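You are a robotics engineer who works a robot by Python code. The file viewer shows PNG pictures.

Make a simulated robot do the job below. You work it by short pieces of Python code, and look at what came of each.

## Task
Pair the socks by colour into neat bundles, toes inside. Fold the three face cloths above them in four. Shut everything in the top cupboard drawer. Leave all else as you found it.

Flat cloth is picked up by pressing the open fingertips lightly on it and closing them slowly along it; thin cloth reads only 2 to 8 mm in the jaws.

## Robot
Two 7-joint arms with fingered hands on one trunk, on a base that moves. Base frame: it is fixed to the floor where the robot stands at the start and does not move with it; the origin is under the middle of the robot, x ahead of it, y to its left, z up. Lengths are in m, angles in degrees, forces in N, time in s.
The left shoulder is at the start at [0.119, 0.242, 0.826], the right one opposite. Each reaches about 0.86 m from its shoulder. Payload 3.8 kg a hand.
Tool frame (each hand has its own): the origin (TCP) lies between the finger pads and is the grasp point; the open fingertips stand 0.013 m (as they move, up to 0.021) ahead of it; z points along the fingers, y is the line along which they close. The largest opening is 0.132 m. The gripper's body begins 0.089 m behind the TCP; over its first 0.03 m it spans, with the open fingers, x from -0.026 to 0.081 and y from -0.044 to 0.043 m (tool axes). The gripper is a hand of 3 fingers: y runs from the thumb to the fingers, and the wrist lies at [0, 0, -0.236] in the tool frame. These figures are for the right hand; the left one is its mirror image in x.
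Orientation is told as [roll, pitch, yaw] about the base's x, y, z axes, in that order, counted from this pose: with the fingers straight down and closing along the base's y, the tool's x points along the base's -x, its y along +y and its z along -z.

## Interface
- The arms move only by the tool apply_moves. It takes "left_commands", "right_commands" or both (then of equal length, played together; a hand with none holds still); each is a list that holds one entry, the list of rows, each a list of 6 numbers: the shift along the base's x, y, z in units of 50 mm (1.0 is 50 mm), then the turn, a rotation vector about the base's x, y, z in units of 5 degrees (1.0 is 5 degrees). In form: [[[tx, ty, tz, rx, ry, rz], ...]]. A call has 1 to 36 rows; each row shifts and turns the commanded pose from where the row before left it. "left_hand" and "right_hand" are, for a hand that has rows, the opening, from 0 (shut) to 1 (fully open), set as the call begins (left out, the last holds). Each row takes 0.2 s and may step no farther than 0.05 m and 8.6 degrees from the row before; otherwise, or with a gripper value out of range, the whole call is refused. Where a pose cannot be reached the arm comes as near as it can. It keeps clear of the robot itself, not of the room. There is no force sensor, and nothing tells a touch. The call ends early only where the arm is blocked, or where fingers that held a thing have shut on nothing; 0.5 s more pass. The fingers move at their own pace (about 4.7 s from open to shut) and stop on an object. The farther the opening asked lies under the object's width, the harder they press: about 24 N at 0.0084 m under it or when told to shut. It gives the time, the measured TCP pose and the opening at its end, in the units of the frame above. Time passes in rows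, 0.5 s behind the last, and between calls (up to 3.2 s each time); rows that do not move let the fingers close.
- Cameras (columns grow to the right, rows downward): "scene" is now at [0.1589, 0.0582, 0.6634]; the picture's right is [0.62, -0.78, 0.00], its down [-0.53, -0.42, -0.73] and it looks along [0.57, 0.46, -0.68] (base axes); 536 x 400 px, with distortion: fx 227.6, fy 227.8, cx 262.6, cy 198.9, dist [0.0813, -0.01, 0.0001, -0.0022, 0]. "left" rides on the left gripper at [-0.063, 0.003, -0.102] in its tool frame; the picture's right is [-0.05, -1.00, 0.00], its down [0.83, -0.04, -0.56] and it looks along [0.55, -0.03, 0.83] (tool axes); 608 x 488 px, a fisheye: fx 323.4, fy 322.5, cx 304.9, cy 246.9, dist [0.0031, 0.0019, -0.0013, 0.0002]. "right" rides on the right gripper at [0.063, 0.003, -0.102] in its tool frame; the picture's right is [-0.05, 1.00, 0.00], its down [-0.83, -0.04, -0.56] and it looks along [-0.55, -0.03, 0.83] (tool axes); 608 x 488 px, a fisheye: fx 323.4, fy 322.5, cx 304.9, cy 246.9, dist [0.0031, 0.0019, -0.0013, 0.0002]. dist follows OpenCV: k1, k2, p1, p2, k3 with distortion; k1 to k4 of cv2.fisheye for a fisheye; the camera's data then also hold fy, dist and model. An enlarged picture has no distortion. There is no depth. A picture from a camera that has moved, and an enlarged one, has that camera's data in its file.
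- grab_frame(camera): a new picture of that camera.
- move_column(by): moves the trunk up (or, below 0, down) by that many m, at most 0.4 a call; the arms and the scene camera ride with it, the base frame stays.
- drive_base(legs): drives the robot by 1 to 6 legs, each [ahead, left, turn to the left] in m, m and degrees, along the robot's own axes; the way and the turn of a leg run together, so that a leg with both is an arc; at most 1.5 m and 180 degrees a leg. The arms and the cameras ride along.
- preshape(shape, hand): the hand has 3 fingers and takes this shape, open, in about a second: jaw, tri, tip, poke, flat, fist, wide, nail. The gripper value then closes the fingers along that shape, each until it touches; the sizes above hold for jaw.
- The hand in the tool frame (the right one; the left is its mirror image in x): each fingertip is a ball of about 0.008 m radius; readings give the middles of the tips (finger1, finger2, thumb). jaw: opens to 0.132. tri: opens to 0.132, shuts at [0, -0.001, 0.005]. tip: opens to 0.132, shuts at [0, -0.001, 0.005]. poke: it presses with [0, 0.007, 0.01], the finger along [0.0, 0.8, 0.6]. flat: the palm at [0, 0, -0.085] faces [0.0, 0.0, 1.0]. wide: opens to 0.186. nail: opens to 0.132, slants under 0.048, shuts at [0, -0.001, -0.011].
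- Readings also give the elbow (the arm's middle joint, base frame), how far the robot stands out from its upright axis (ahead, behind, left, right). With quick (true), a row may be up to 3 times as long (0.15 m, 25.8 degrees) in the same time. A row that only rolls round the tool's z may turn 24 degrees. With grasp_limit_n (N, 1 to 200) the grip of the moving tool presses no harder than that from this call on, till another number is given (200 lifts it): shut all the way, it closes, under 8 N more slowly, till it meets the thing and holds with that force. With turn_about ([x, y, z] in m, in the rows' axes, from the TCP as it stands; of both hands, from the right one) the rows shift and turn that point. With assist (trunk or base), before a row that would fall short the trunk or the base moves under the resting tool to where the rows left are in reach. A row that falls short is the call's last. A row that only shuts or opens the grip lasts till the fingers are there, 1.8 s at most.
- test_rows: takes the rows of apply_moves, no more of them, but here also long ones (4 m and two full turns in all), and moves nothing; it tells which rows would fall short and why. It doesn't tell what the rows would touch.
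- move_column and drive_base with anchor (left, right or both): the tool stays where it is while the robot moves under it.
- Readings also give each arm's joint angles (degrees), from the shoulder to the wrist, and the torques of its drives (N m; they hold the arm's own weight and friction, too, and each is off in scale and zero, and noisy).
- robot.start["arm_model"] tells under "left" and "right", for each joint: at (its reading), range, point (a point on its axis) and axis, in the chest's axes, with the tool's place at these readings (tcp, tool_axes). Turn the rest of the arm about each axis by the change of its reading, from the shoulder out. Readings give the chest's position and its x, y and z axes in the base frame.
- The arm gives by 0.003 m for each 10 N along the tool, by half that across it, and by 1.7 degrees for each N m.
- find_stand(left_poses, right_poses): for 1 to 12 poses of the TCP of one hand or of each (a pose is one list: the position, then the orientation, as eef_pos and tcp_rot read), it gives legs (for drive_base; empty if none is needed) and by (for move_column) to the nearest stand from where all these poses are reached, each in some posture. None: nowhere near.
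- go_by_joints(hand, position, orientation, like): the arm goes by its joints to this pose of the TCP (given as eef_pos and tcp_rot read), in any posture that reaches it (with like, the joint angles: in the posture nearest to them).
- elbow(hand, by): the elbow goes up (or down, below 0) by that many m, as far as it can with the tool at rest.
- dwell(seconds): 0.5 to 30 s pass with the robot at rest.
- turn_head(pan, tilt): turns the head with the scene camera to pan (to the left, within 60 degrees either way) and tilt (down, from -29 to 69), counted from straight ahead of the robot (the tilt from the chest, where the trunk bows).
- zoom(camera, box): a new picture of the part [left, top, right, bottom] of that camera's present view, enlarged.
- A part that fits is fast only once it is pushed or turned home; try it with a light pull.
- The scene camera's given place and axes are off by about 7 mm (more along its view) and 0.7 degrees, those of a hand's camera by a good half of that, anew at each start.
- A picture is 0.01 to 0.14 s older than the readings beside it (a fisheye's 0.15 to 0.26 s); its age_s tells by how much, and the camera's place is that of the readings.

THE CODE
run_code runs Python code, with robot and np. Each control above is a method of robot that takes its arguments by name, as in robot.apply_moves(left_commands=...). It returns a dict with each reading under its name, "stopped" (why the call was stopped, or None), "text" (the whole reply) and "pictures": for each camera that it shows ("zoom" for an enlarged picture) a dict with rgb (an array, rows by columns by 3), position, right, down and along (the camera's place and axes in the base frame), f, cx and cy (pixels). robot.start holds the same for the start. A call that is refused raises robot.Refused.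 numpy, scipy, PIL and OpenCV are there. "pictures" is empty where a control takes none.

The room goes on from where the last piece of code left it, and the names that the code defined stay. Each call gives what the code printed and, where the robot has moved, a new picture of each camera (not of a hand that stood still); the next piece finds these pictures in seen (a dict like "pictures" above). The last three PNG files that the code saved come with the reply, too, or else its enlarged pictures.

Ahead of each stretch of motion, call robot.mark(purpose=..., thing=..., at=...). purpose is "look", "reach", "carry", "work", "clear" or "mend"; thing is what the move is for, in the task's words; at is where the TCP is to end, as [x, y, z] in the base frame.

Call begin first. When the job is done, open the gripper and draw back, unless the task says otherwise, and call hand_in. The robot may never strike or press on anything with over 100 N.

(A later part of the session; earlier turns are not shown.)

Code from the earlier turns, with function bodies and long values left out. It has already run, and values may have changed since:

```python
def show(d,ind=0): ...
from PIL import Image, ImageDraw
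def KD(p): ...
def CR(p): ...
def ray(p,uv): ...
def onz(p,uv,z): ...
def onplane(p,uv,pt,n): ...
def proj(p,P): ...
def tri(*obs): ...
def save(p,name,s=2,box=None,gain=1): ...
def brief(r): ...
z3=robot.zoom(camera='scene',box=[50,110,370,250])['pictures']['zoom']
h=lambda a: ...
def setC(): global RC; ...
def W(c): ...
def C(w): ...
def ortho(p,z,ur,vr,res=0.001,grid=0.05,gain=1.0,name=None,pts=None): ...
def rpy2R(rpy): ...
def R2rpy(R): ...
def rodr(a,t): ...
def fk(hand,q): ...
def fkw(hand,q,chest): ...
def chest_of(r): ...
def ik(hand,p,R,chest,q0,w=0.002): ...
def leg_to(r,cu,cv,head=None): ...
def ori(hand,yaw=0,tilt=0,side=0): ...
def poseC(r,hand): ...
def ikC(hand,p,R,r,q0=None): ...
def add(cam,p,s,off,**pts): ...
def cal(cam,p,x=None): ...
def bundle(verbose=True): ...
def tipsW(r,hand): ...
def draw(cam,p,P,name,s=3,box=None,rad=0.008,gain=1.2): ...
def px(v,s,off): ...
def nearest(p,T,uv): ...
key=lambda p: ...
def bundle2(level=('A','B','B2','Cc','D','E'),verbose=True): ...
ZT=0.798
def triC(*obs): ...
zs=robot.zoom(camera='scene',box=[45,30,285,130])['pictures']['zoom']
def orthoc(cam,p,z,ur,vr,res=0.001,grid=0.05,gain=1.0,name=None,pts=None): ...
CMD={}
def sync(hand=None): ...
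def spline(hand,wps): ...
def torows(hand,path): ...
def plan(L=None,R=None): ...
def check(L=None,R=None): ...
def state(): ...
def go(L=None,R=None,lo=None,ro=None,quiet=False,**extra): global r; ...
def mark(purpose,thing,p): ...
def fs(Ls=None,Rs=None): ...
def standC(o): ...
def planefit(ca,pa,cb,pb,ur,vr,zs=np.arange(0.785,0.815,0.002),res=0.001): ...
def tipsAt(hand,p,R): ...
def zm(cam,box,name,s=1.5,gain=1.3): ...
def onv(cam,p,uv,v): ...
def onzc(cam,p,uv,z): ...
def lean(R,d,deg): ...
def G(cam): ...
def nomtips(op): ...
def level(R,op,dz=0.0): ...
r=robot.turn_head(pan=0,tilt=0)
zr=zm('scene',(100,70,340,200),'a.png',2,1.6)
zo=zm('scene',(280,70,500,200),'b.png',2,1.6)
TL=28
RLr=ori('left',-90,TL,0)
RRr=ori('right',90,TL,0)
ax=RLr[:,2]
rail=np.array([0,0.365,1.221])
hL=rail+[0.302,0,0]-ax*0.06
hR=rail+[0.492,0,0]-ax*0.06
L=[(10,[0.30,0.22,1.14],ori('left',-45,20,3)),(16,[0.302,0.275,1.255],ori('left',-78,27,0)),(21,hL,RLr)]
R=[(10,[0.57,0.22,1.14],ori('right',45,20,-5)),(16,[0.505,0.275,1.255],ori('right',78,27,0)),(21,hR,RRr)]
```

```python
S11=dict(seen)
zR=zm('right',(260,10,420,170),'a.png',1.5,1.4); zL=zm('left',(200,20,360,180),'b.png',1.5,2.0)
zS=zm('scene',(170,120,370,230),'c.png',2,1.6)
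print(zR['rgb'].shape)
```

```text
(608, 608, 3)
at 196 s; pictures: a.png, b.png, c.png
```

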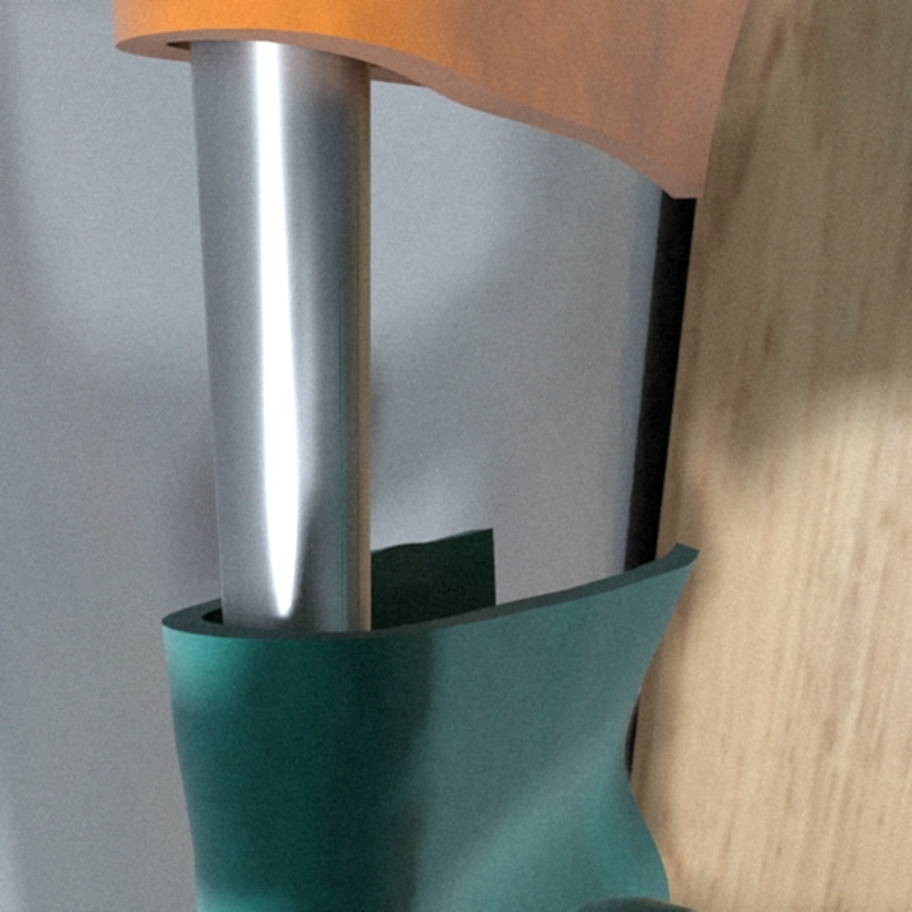

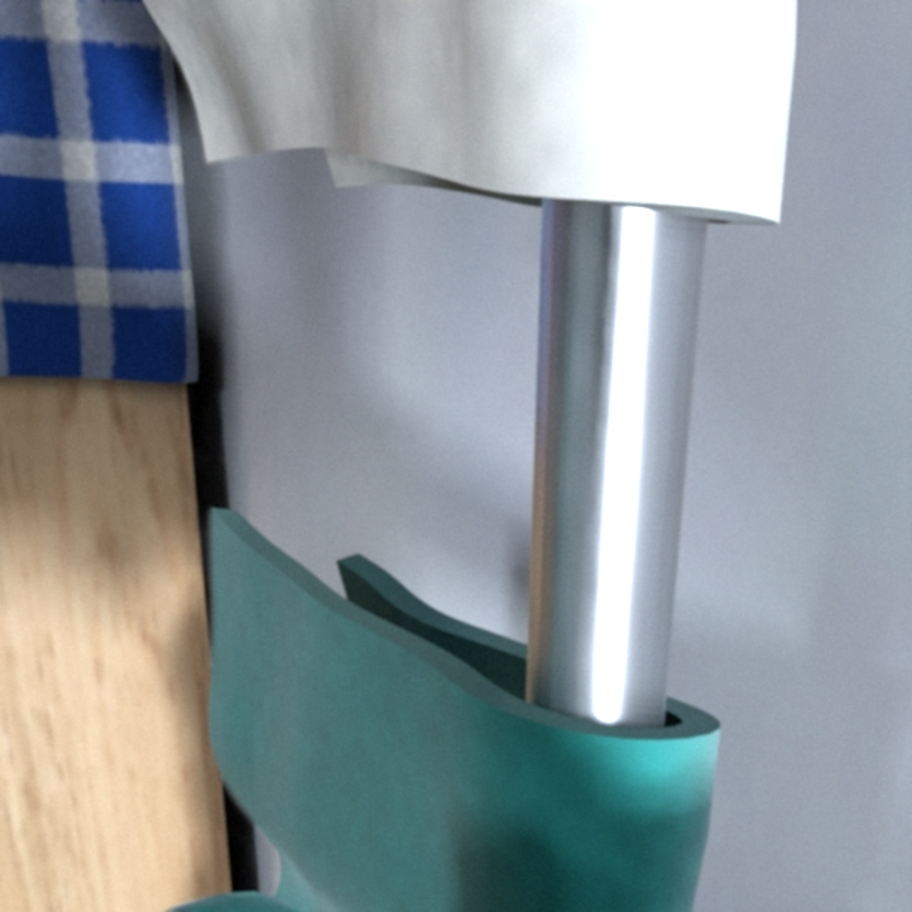

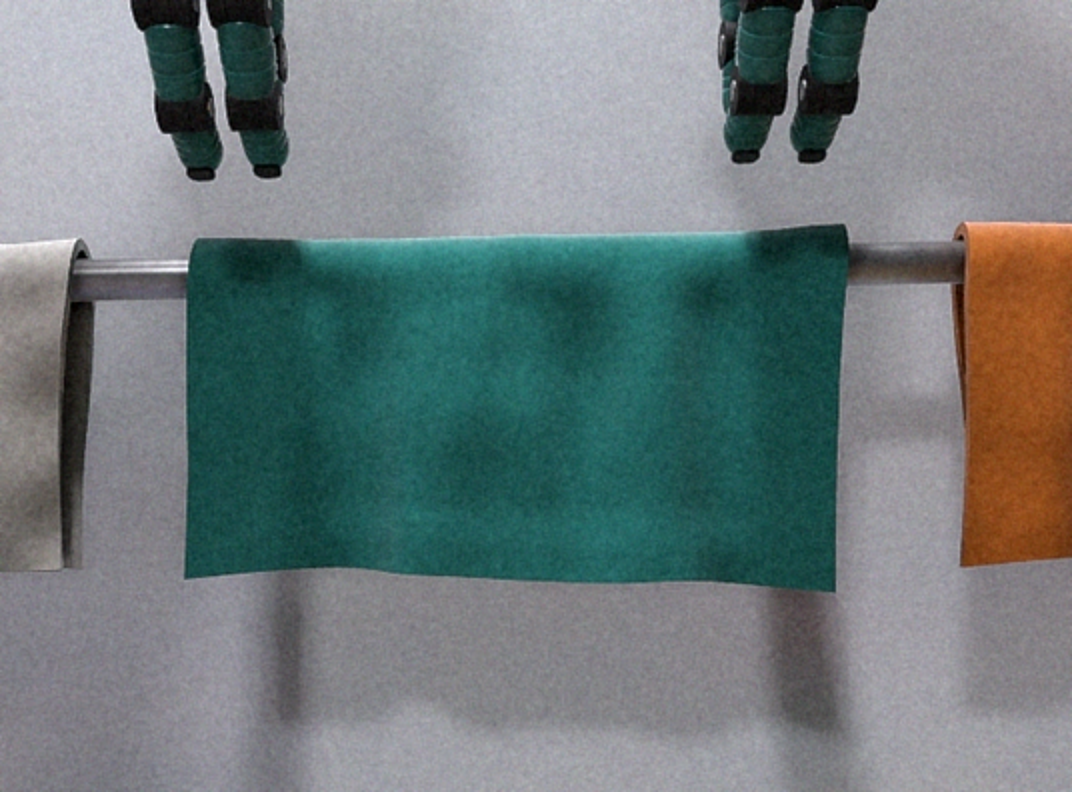

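```python
def hp(a,s): return (np.array(a,float)+.5)/s-.5
def railfit(cam,p,e1,e2,z=1.221):
    pp=cal(cam,p); o=C(pp['position'])[1:]; A=[]
    for e in (e1,e2):
        d=(ray(pp,e)@RC)[:,1:]; A.append(np.arctan2(d[:,1],d[:,0]).mean())
    a=np.mean(A); w=abs(A[0]-A[1])/2; d=np.array([np.cos(a),np.sin(a)])
    return (o+d*0.008/np.sin(w)).round(4),(o+d*(z-o[1])/d[1]).round(4)
print('R',railfit('right',zR,hp([(192,60),(221,600)],1.5),hp([(370,80),(371,600)],1.5)))
print('L',railfit('left',zL,hp([(541,220),(526,690)],1.5),hp([(706,230),(665,700)],1.5)))
print('scene',onv('scene',zS,h([(900,243),(900,283),(140,259),(140,299)]),0.36))
print('front low R',triC(('right',zR,hp((697,550),1.5)),('scene',zS,h((835,592)))),'front low L',triC(('left',zL,hp((211,508),1.5)),('scene',zS,h((184,579)))))
for v in (0.368,0.375,0.382): print('back low R',onv('right',zR,hp([(492,529)],1.5),v),'L',onv('left',zL,hp([(337,562)],1.5),v))
print('ends',onzc('right',zR,hp([(290,635)],1.5),1.233),onzc('left',zL,hp([(630,735)],1.5),1.233))
```

```text
R (array([0.3577, 1.2231]), array([0.3587, 1.221 ]))
L (array([0.3635, 1.2198]), array([0.3629, 1.221 ]))
scene [[0.546  0.36   1.2275]
 [0.5457 0.36   1.2122]
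 [0.2545 0.36   1.2272]
 [0.2542 0.36   1.2118]]
front low R (array([0.5151, 0.3428, 1.095 ]), [0.0013, 0.0013]) front low L (array([0.273 , 0.3498, 1.1048]), [0.0014, 0.0014])
back low R [[0.5238 0.368  1.1323]] L [[0.2811 0.368  1.1169]]
back low R [[0.5217 0.375  1.1124]] L [[0.2846 0.375  1.0962]]
back low R [[0.5195 0.382  1.0925]] L [[0.288  0.382  1.0755]]
ends [[0.5253 0.3537 1.233 ]] [[0.2797 0.3607 1.233 ]]
at 196 s; pictures: none, as the robot has not moved
```

```python
gL=np.array([0.306,0.3632,1.2205])-ax*0.003; gR=np.array([0.497,0.3582,1.2215])-ax*0.003
go([(5,gL-ax*0.012,None),(8,gL,None)],[(5,gR-ax*0.012,None),(8,gR,None)])
go([(7,None,None)],[(7,None,None)],lo=0,ro=0,grasp_limit_n=10); print(r['left_fingertips'],r['right_fingertips'])
zm('right',(220,100,420,300),'a.png',1.3,1.6); zm('left',(200,100,400,300),'b.png',1.3,2.0); zm('scene',(170,110,370,230),'c.png',2,1.6)
```

```text
left C [0.3047 0.3624 1.222 ] off mm [-1.3  0.6 -1.1] deg [0.  0.  0.3] open 0.0445 q [112, 31, -60, 44, 73, -92, -144]
   tips [[0.2926, 0.3384, 1.2024], [0.3161, 0.3382, 1.2029], [0.3047, 0.3916, 1.2332]] tq [18.22, 5.84, 3.63, 1.05, -0.24, 0.32, 0.02]
right C [0.4968 0.3574 1.225 ] off mm [-0.2  0.6  0.9] deg [0.2 0.  0.1] open 0.0441 q [111, 33, -60, 48, 75, -92, -143]
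   tips [[0.5099, 0.3339, 1.2058], [0.4844, 0.3334, 1.207], [0.4968, 0.3877, 1.2369]] tq [10.28, 6.73, 3.18, -0.23, -0.45, 0.23, -0.52]
t 197.5 stopped None
left C [0.3047 0.3621 1.2222] off mm [-1.3  0.3 -0.9] deg [0.  0.  0.3] open 0.0121 q [112, 31, -60, 44, 73, -92, -144]
   tips [[0.2923, 0.3496, 1.2063], [0.3171, 0.3477, 1.2081], [0.3048, 0.3771, 1.2249]] tq [18.83, 6.08, 3.95, 1.07, -0.3, 0.46, 0.0]
right C [0.4966 0.3558 1.225 ] off mm [-0.4 -1.   0.9] deg [-0.  -0.   0.1] open 0.0152 q [111, 34, -60, 48, 75, -92, -142]
   tips [[0.5087, 0.3421, 1.2114], [0.4846, 0.341, 1.2113], [0.4961, 0.3729, 1.2285]] tq [11.51, 7.32, 3.69, -0.53, -1.01, 0.75, -0.64]
t 200.8 stopped None
[[-0.0125, 0.0185, 0.0082], [0.0123, 0.0194, 0.0056], [0.0001, -0.0145, 0.0047]] [[0.0121, 0.0185, 0.0056], [-0.012, 0.0195, 0.0051], [-0.0004, -0.0167, 0.0049]]
at 202 s; pictures: scene, right, left, a.png, b.png, c.png
```

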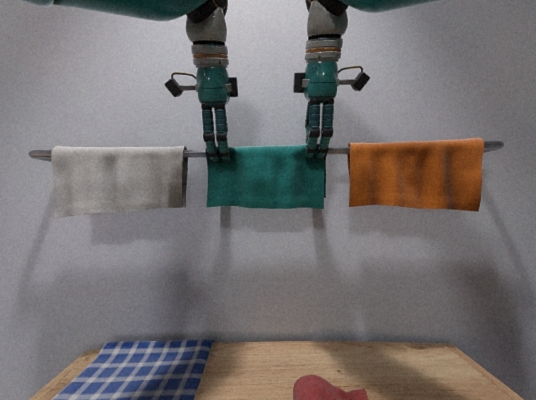

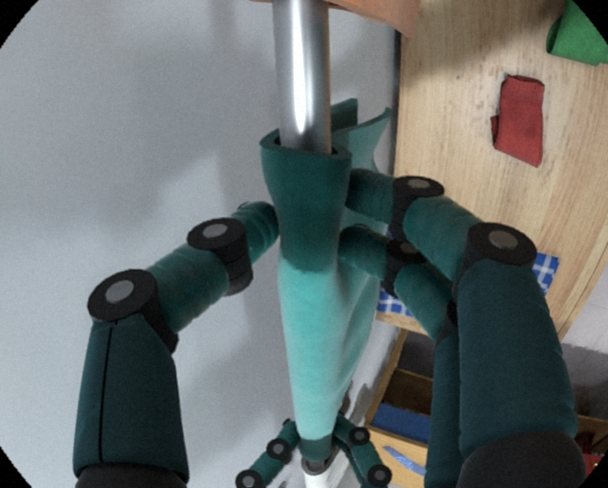

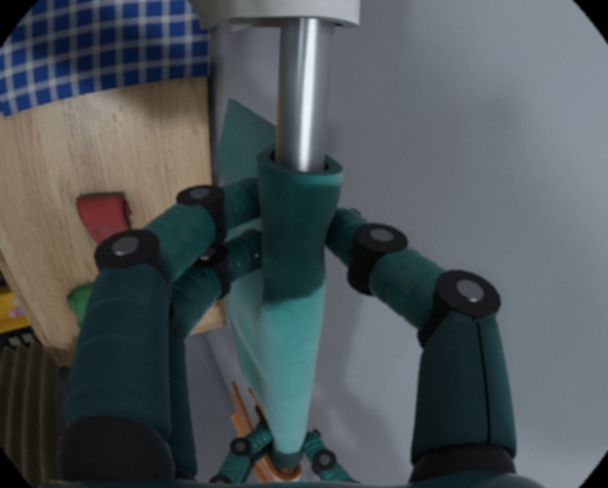

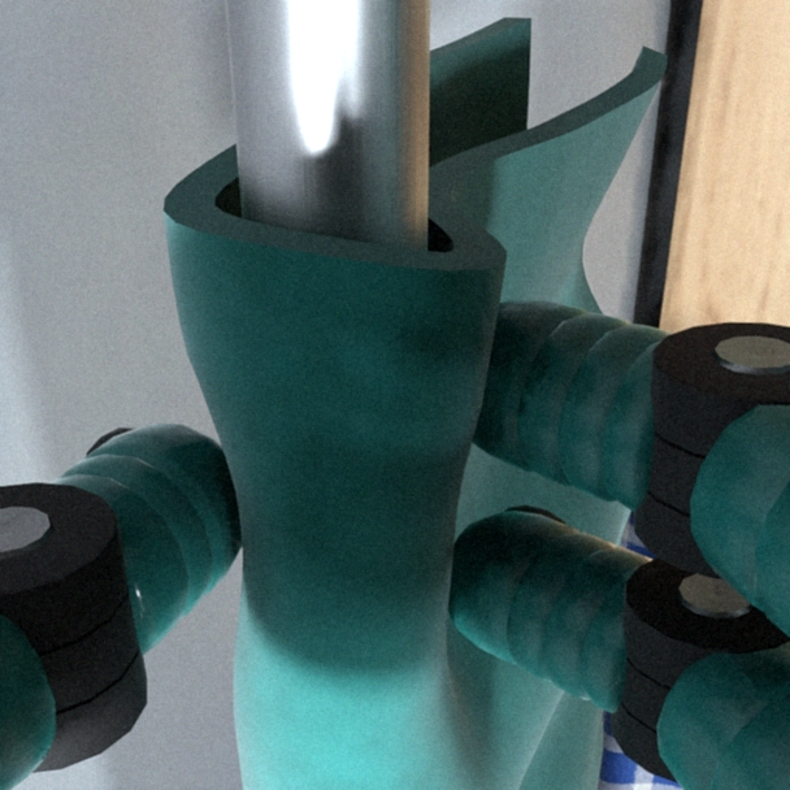

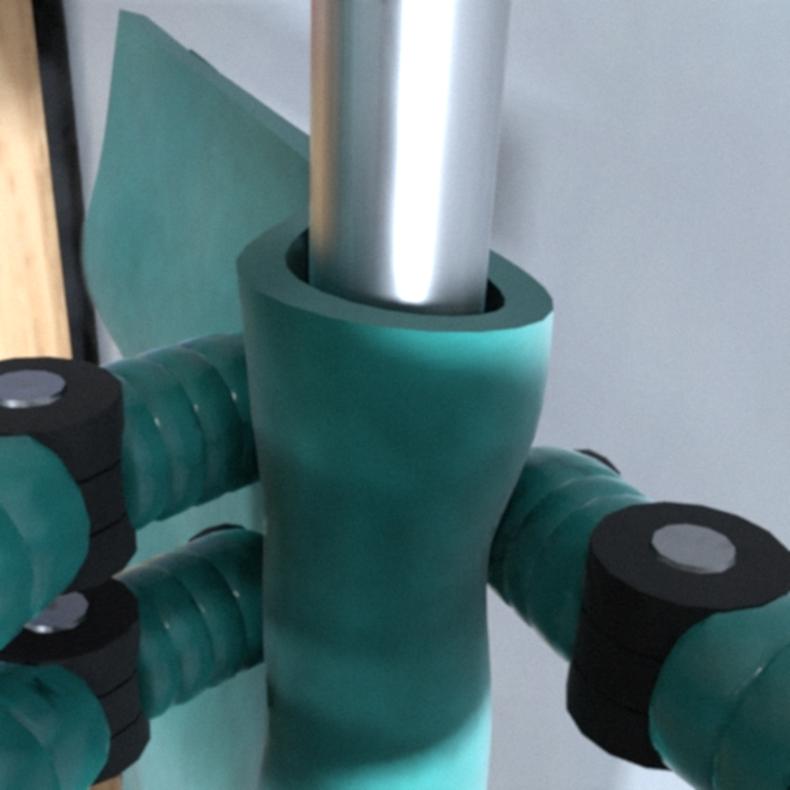

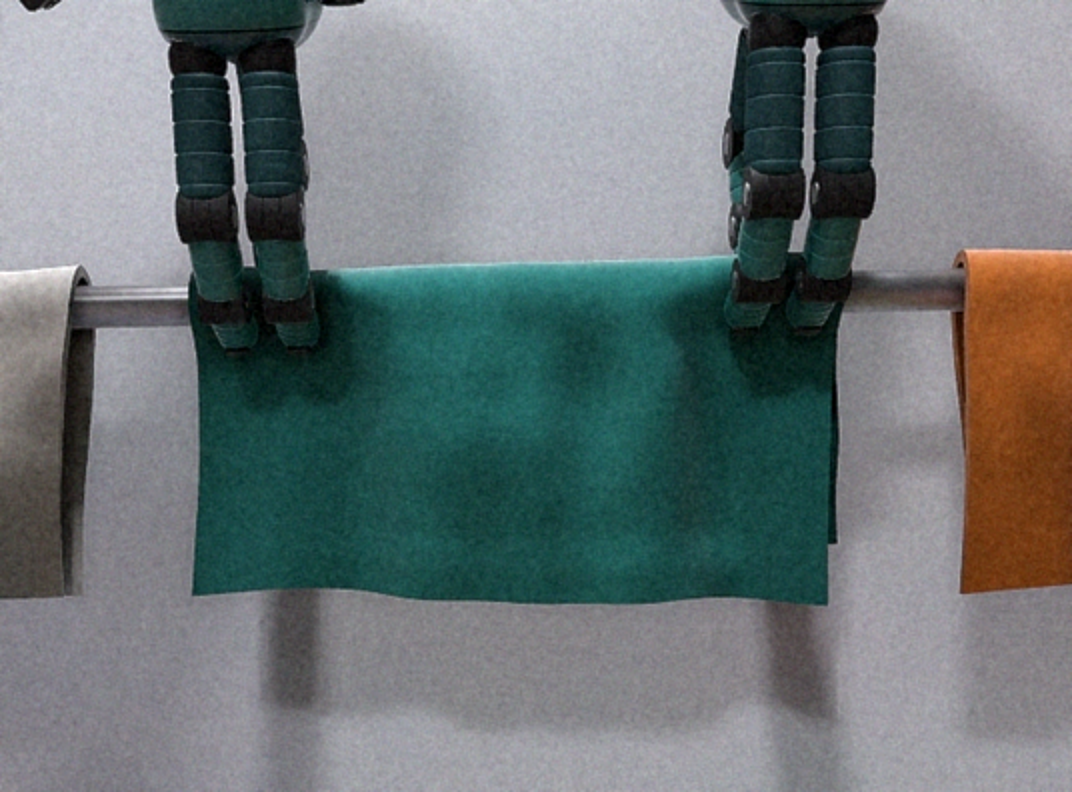

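```python
mark('carry','teal face cloth off the rail',gL-ax*0.03)
def lin(a,b,n): return [(i+1,np.array(a)+(np.array(b)-np.array(a))*(i+1)/n,None) for i in range(n)]
try:
    go(lin(gL,gL-ax*0.030,19),lin(gR,gR-ax*0.028,19))
finally:
    print(r['left_fingertips'],r['right_fingertips'])
    zm('right',(220,100,420,300),'a.png',1.3,1.6); zm('left',(200,100,400,300),'b.png',1.3,2.0); zm('scene',(170,100,370,220),'c.png',2,1.6)
```

```text
left C [0.3044 0.3482 1.249 ] off mm [-1.6  0.5 -0.6] deg [0.  0.  0.3] open 0.0086 q [114, 32, -58, 46, 74, -95, -143]
   tips [[0.2928, 0.3395, 1.2402], [0.3162, 0.3396, 1.2401], [0.3045, 0.3558, 1.2503]] tq [18.5, 5.48, 3.74, 0.49, -0.21, 0.24, 0.0]
right C [0.496  0.3431 1.2494] off mm [-1.  -0.5  0.5] deg [0.2 0.  0.1] open 0.0094 q [114, 35, -62, 50, 77, -94, -142]
   tips [[0.5081, 0.336, 1.2414], [0.4837, 0.3352, 1.2391], [0.4962, 0.3519, 1.2515]] tq [10.36, 7.12, 3.32, -0.3, -0.43, 0.23, -0.53]
t 206.4 stopped None
[[-0.0116, 0.0118, 0.0037], [0.0118, 0.0119, 0.0038], [0.0002, -0.0073, 0.0024]] [[0.0121, 0.0101, 0.0037], [-0.0123, 0.0118, 0.0054], [0.0002, -0.0087, 0.0023]]
at 207 s; pictures: scene, right, left, a.png, b.png, c.png
```

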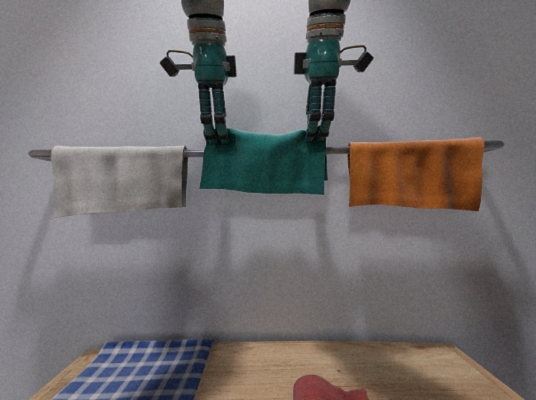

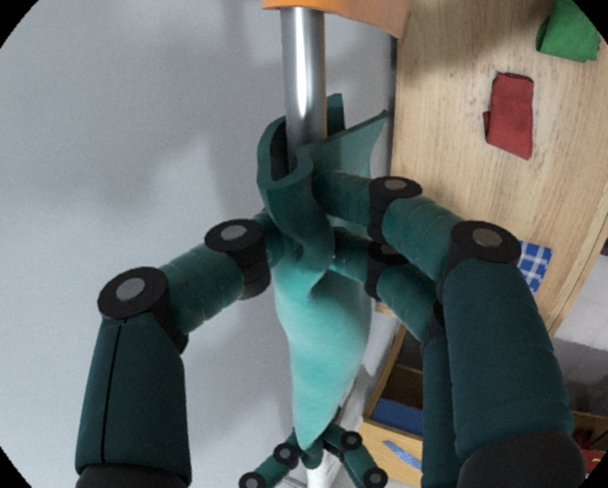

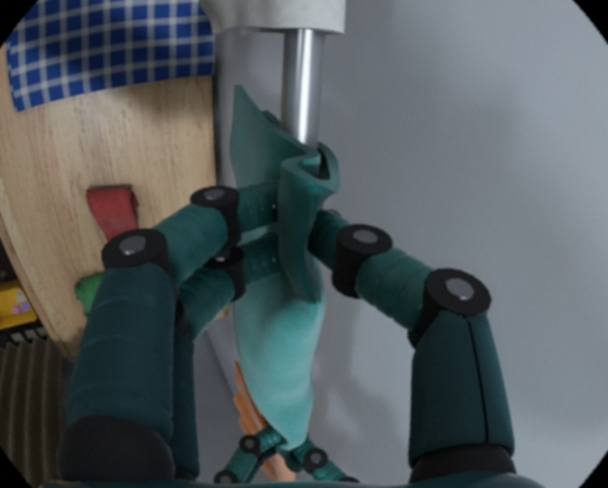

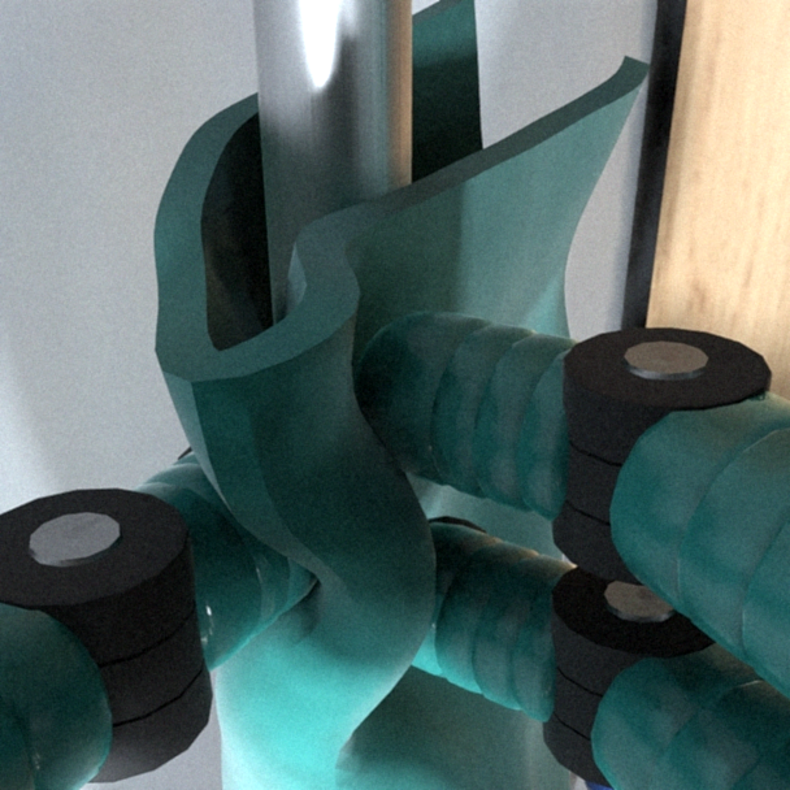

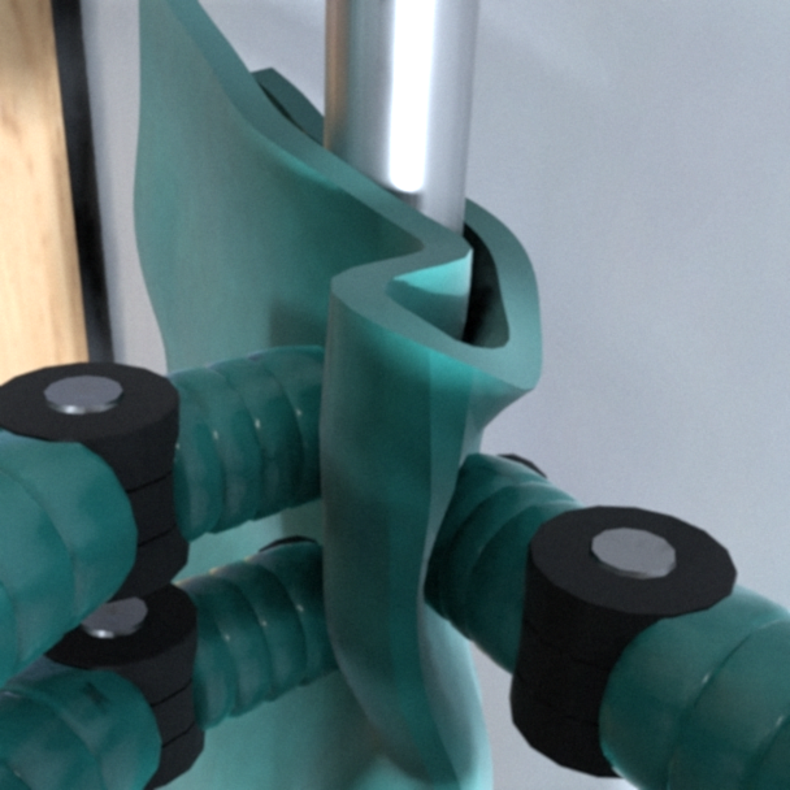

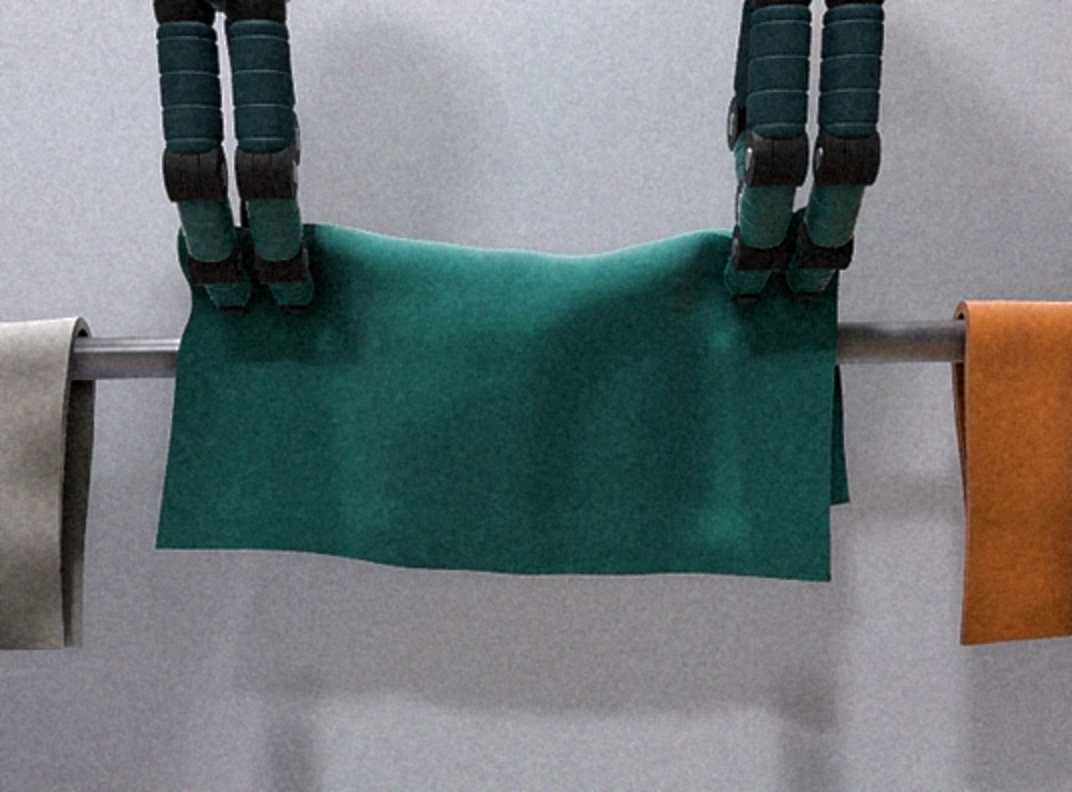

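```python
L=[(6,[0.304,0.335,1.30],ori('left',-90,34,0)),(12,[0.303,0.285,1.34],ori('left',-90,36,0)),(19,[0.303,0.20,1.32],ori('left',-90,30,0))]
R=[(6,[0.499,0.332,1.30],ori('right',90,34,0)),(12,[0.500,0.284,1.34],ori('right',90,36,0)),(19,[0.500,0.20,1.32],ori('right',90,30,0))]
check(L,R); go(L,R)
zm('scene',(130,0,410,190),'c.png',2,1.6)
```

```text
left_commands 19 max step 0.017 m 1.4 deg
right_commands 19 max step 0.016 m 1.4 deg
every row is in reach
left fingertips at the last pose, as now bent (base frame): [[0.633, 0.311, 1.31], [0.657, 0.305, 1.31], [0.649, 0.323, 1.321]]
right fingertips at the last pose, as now bent (base frame): [[0.849, 0.258, 1.313], [0.825, 0.264, 1.311], [0.841, 0.276, 1.324]]
left C [0.3017 0.2012 1.3196] off mm [-1.3  1.2 -0.4] deg [0.  0.  0.1] open 0.0074 q [125, 51, -66, 83, 93, -101, -119]
   tips [[0.29, 0.1938, 1.3111], [0.3133, 0.1933, 1.3107], [0.3013, 0.2097, 1.3213]] tq [13.63, 3.65, 4.89, -1.91, -0.38, 0.13, -0.02]
right C [0.4998 0.1997 1.3206] off mm [-0.2 -0.3  0.6] deg [-0.  -0.1 -0.2] open 0.0074 q [123, 52, -63, 84, 92, -103, -119]
   tips [[0.5111, 0.1942, 1.311], [0.4877, 0.1935, 1.3113], [0.5, 0.2084, 1.323]] tq [8.28, 4.78, 4.22, -1.95, -0.49, 0.11, -0.58]
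t 211.0 stopped None
at 211 s; pictures: scene, right, left, c.png
```

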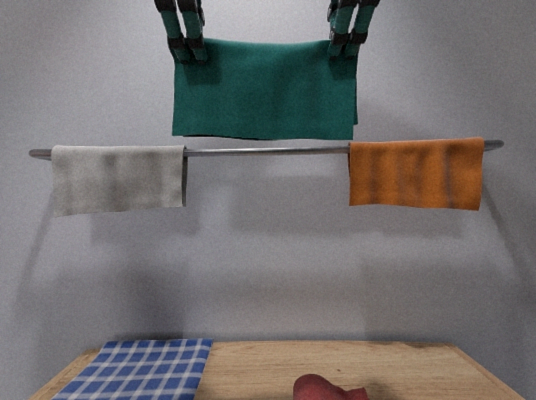

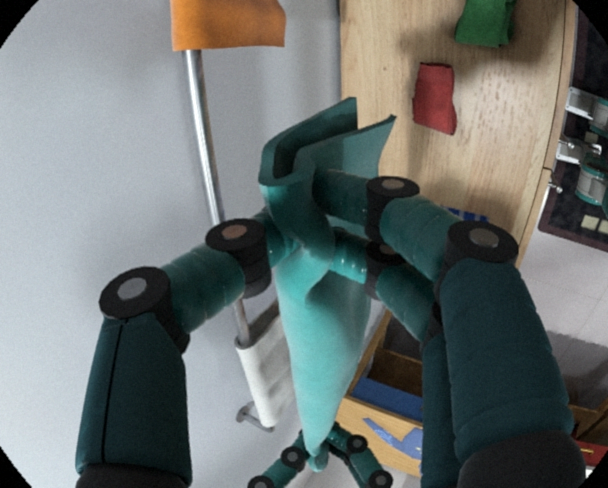

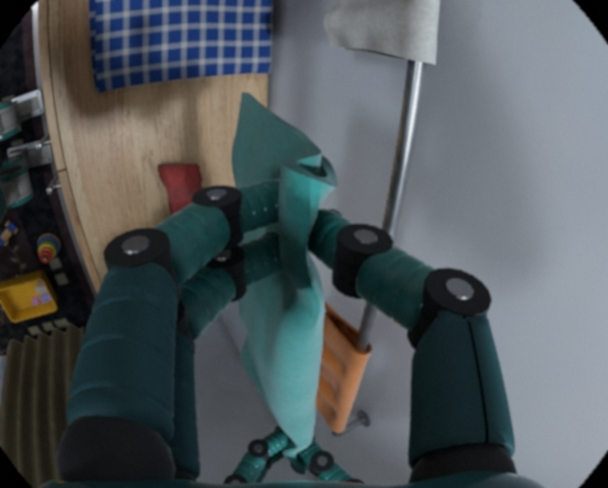

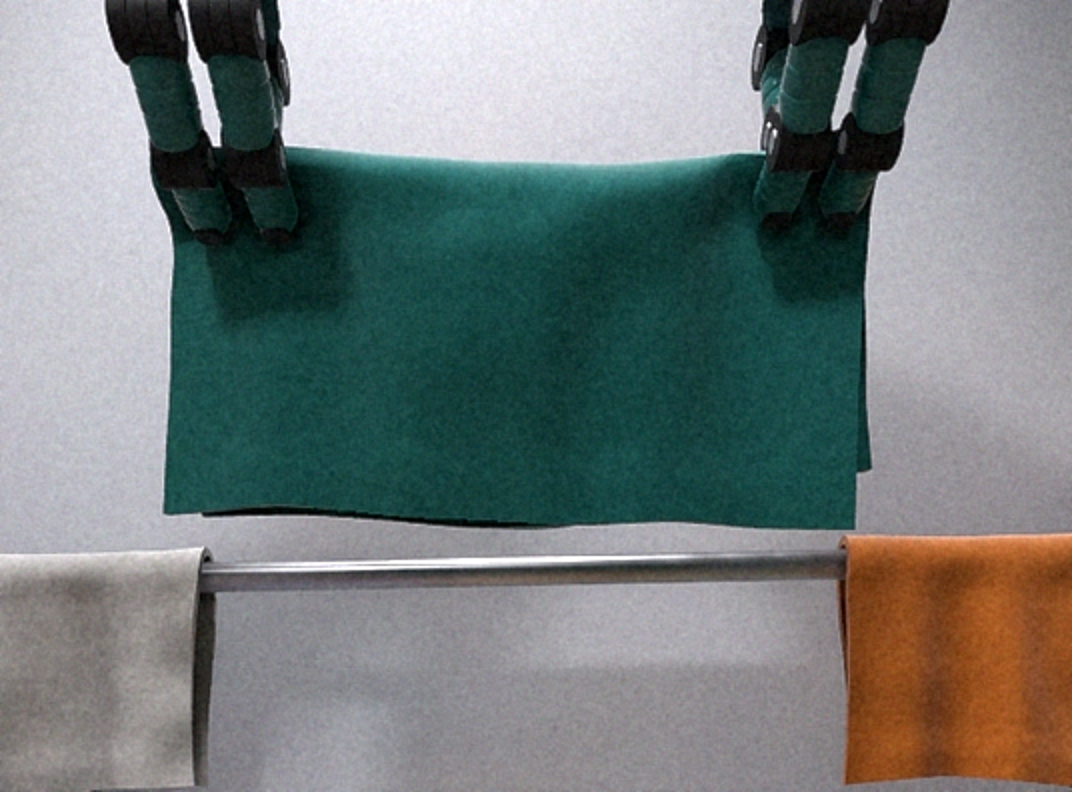

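```python
print(onv('scene',seen['scene'],[(172,135),(353,140),(357,124),(265,43)],0.21))
mark('carry','teal face cloth to the front of the top',[0.356,0.0,0.82])
r=robot.drive_base(legs=[leg_to(r,0.42,-0.46)]); print(C(r['robot x, y, heading'][:2]+[0]),r['stopped'])
sep=CMD['right'][0][0]-CMD['left'][0][0]
r=robot.turn_head(pan=-5,tilt=28); sync()
L=[(18,[0.356,0.105,0.945],ori('left',-90,22,0))]; R=[(18,[0.356+sep,0.105,0.945],ori('right',90,22,0))]
check(L,R); go(L,R)
zm('scene',(130,100,410,290),'c.png',2,1.6)
```

```text
[[0.264  0.21   1.2132]
 [0.5182 0.21   1.2015]
 [0.5238 0.21   1.2235]
 [0.397  0.21   1.3367]]
[ 0.4166 -0.4658  0.    ] None
left_commands 18 max step 0.032 m 0.7 deg
right_commands 18 max step 0.032 m 0.7 deg
every row is in reach
left fingertips at the last pose, as now bent (base frame): [[0.663, 0.205, 0.937], [0.686, 0.199, 0.937], [0.678, 0.219, 0.945]]
right fingertips at the last pose, as now bent (base frame): [[0.878, 0.153, 0.938], [0.855, 0.159, 0.938], [0.87, 0.172, 0.947]]
left C [0.356  0.105  0.9446] off mm [ 0.  -0.  -0.4] deg [-0.   0.3  0.1] open 0.0074 q [92, 39, -80, 87, 71, -74, -109]
   tips [[0.3443, 0.0965, 0.9373], [0.3676, 0.0959, 0.9369], [0.3559, 0.1123, 0.9447]] tq [16.79, 5.91, 5.98, 0.66, -0.34, 0.09, 0.03]
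right C [0.5525 0.1055 0.9453] off mm [-0.5  0.5  0.3] deg [ 0.1  0.2 -0.2] open 0.0074 q [87, 49, -76, 93, 70, -74, -114]
   tips [[0.5638, 0.0988, 0.9365], [0.5404, 0.0981, 0.937], [0.5515, 0.1138, 0.9465]] tq [10.11, 7.6, 5.35, -0.06, -0.4, 0.0, -0.53]
t 219.1 stopped None
at 219 s; pictures: scene, right, left, c.png
```

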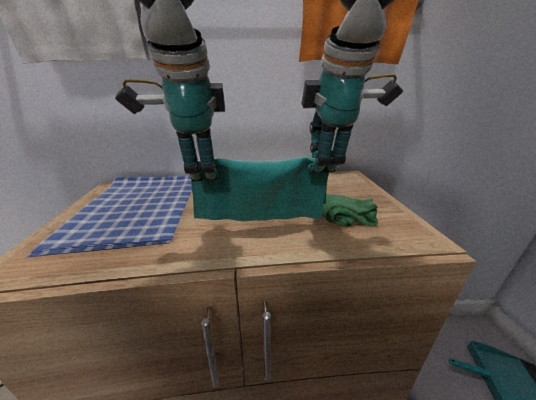

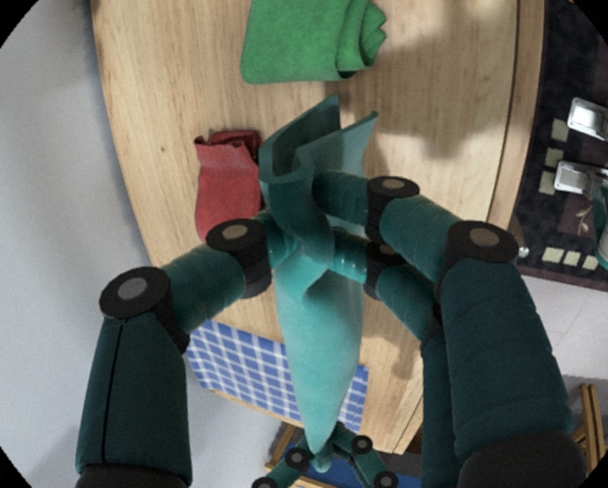

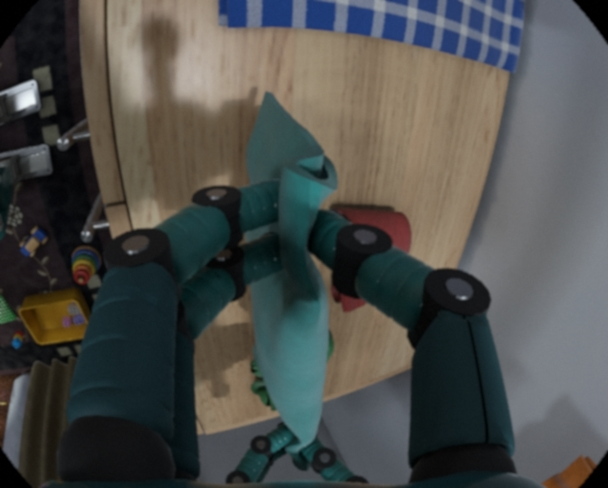

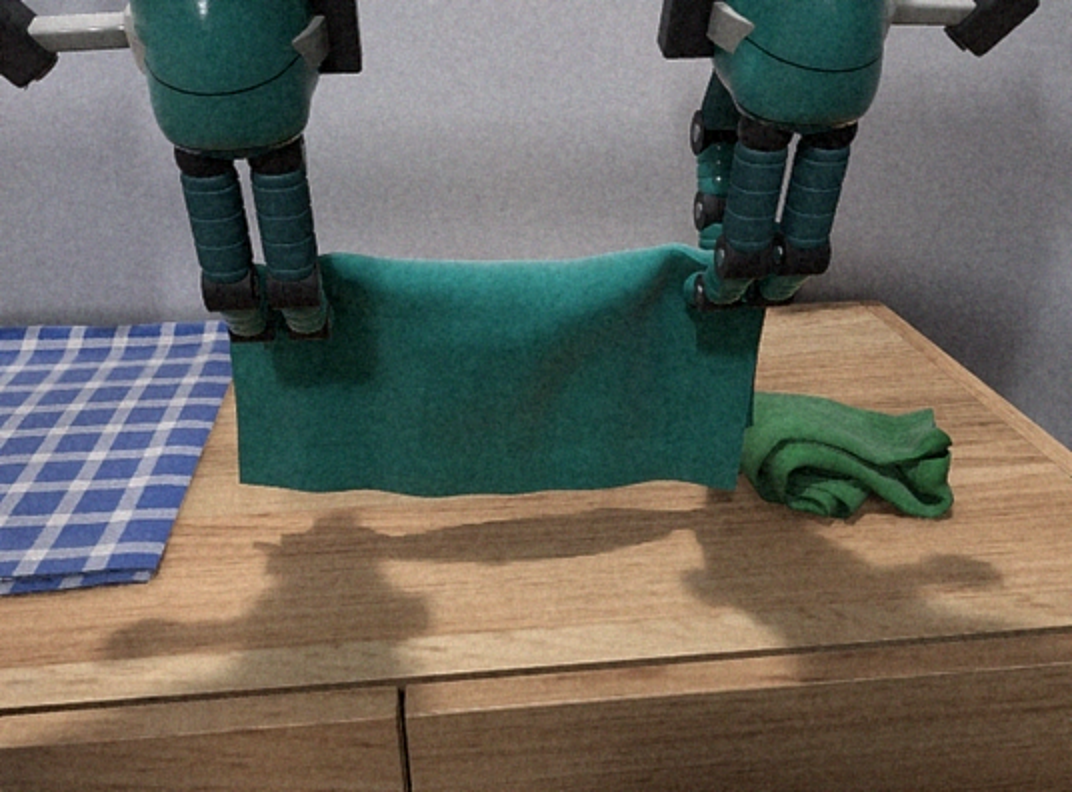

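```python
def both(wps,u0,sep): 
    return [(t,[u0,v,z],ori('left',-90,tl,0)) for t,v,z,tl in wps],[(t,[u0+sep,v,z],ori('right',90,tl,0)) for t,v,z,tl in wps]
L,R=both([(4,0.108,0.917,25),(10,0.058,0.866,36),(16,0.008,0.828,44),(19,-0.006,0.821,45)],0.355,sep)
check(L,R); go(L,R)
zm('scene',(130,150,410,320),'c.png',2,1.6)
```

```text
left_commands 19 max step 0.014 m 2.1 deg
right_commands 19 max step 0.014 m 2.1 deg
every row is in reach
left fingertips at the last pose, as now bent (base frame): [[0.636, 0.101, 0.811], [0.659, 0.096, 0.811], [0.65, 0.109, 0.825]]
right fingertips at the last pose, as now bent (base frame): [[0.851, 0.05, 0.811], [0.828, 0.055, 0.812], [0.842, 0.063, 0.826]]
left C [ 0.3546 -0.006   0.8212] off mm [-0.4  0.   0.2] deg [ 0.   0.  -0.2] open 0.007 q [76, 37, -96, 116, 19, -83, -68]
   tips [[0.3429, -0.0108, 0.8111], [0.3662, -0.0114, 0.8106], [0.3549, 0.0017, 0.8256]] tq [13.65, 4.18, 5.18, 2.26, -0.5, -0.21, -0.03]
right C [ 0.5516 -0.0057  0.8214] off mm [-0.4  0.3  0.4] deg [-0.2  0.1 -0.1] open 0.0078 q [66, 50, -89, 122, 14, -79, -77]
   tips [[0.563, -0.009, 0.8123], [0.5395, -0.0093, 0.8109], [0.5513, 0.0021, 0.8268]] tq [7.66, 6.12, 3.5, 1.22, -0.8, -0.05, -0.6]
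t 223.9 stopped None
at 224 s; pictures: scene, right, left, c.png
```

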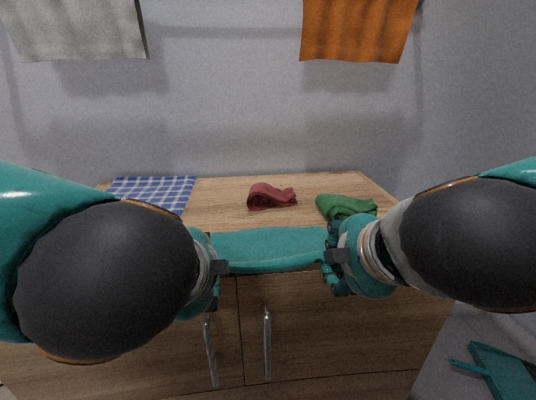

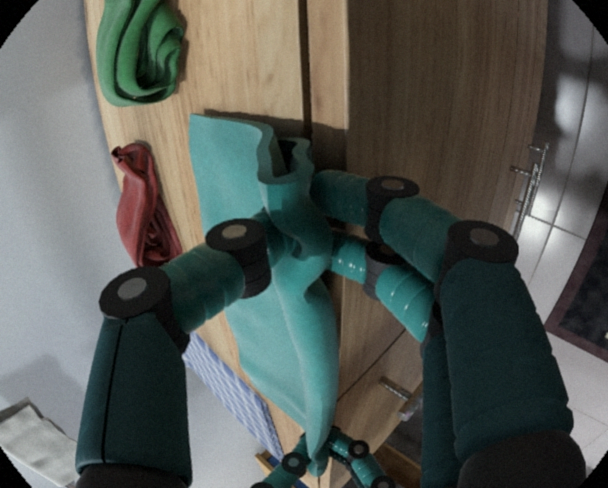

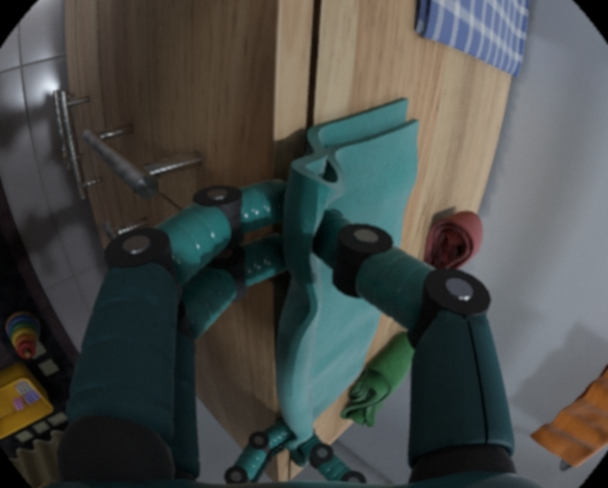

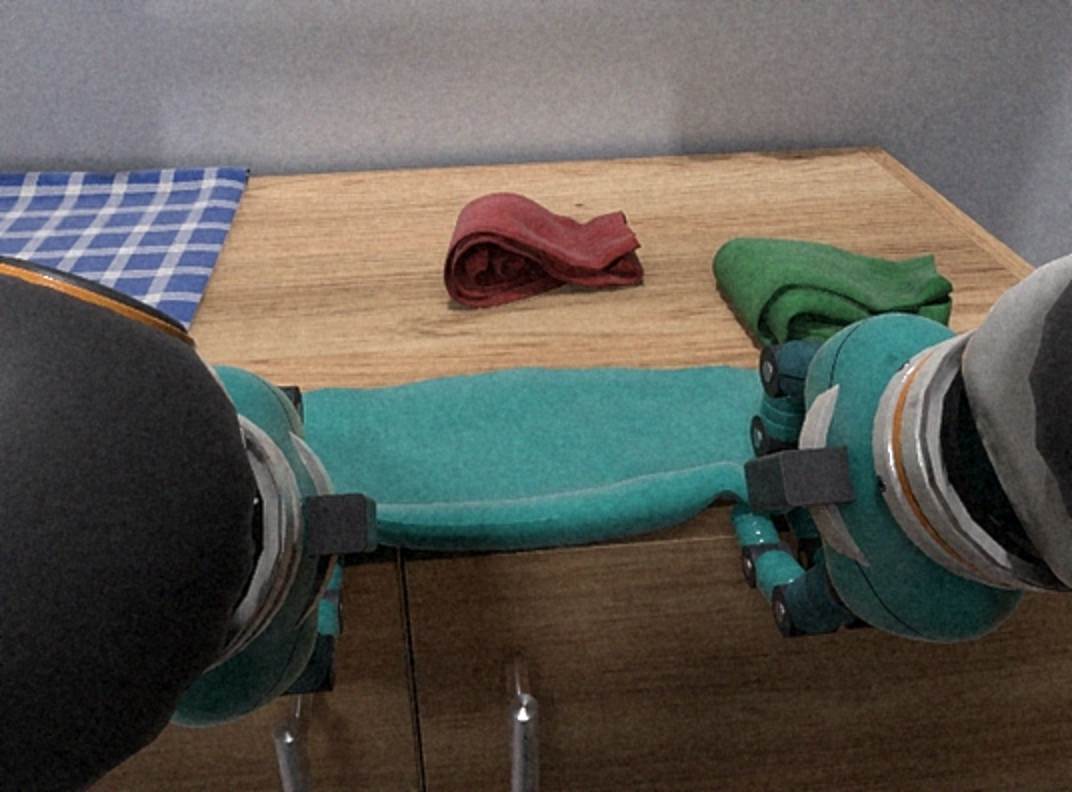

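```python
mark('clear','teal face cloth',[0.33,-0.05,0.90])
L,R=both([(6,-0.010,0.824,45),(11,-0.048,0.836,38),(17,-0.045,0.90,22)],0.355,sep)
check(L,R); go(L,R,lo=0.036,ro=0.036)
zm('scene',(130,150,410,320),'c.png',2,1.6)
a=orthoc('left',G('left'),ZT+.008,(0.28,0.64),(-0.06,0.15),0.0004,0.02,1.8)
b=orthoc('right',G('right'),ZT+.008,(0.28,0.64),(-0.06,0.15),0.0004,0.02,1.2)
Image.fromarray(np.vstack([a,b])).save('a.png')
```

```text
left_commands 17 max step 0.015 m 3.6 deg
right_commands 17 max step 0.015 m 3.6 deg
every row is in reach
left fingertips at the last pose, as now bent (base frame): [[0.626, 0.06, 0.892], [0.649, 0.054, 0.892], [0.642, 0.074, 0.9]]
right fingertips at the last pose, as now bent (base frame): [[0.841, 0.009, 0.894], [0.818, 0.013, 0.894], [0.833, 0.027, 0.902]]
left C [ 0.355  -0.0447  0.9005] off mm [0.  0.3 0.5] deg [ 0.1 -0.2  0. ] open 0.0371 q [85, 44, -82, 120, 59, -83, -82]
   tips [[0.3426, -0.0665, 0.886], [0.3667, -0.0673, 0.8857], [0.3548, -0.0171, 0.9076]] tq [14.08, 4.69, 5.68, 1.12, -0.37, 0.01, -0.03]
right C [ 0.5521 -0.0446  0.9007] off mm [0.1 0.4 0.7] deg [-0.1 -0.  -0. ] open 0.0367 q [79, 56, -78, 126, 58, -81, -90]
   tips [[0.5644, -0.0658, 0.8852], [0.5402, -0.0662, 0.8869], [0.5524, -0.0171, 0.9071]] tq [7.89, 5.99, 4.57, 0.02, -0.43, -0.1, -0.59]
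t 228.3 stopped None
at 228 s; pictures: scene, right, left, c.png, a.png
```

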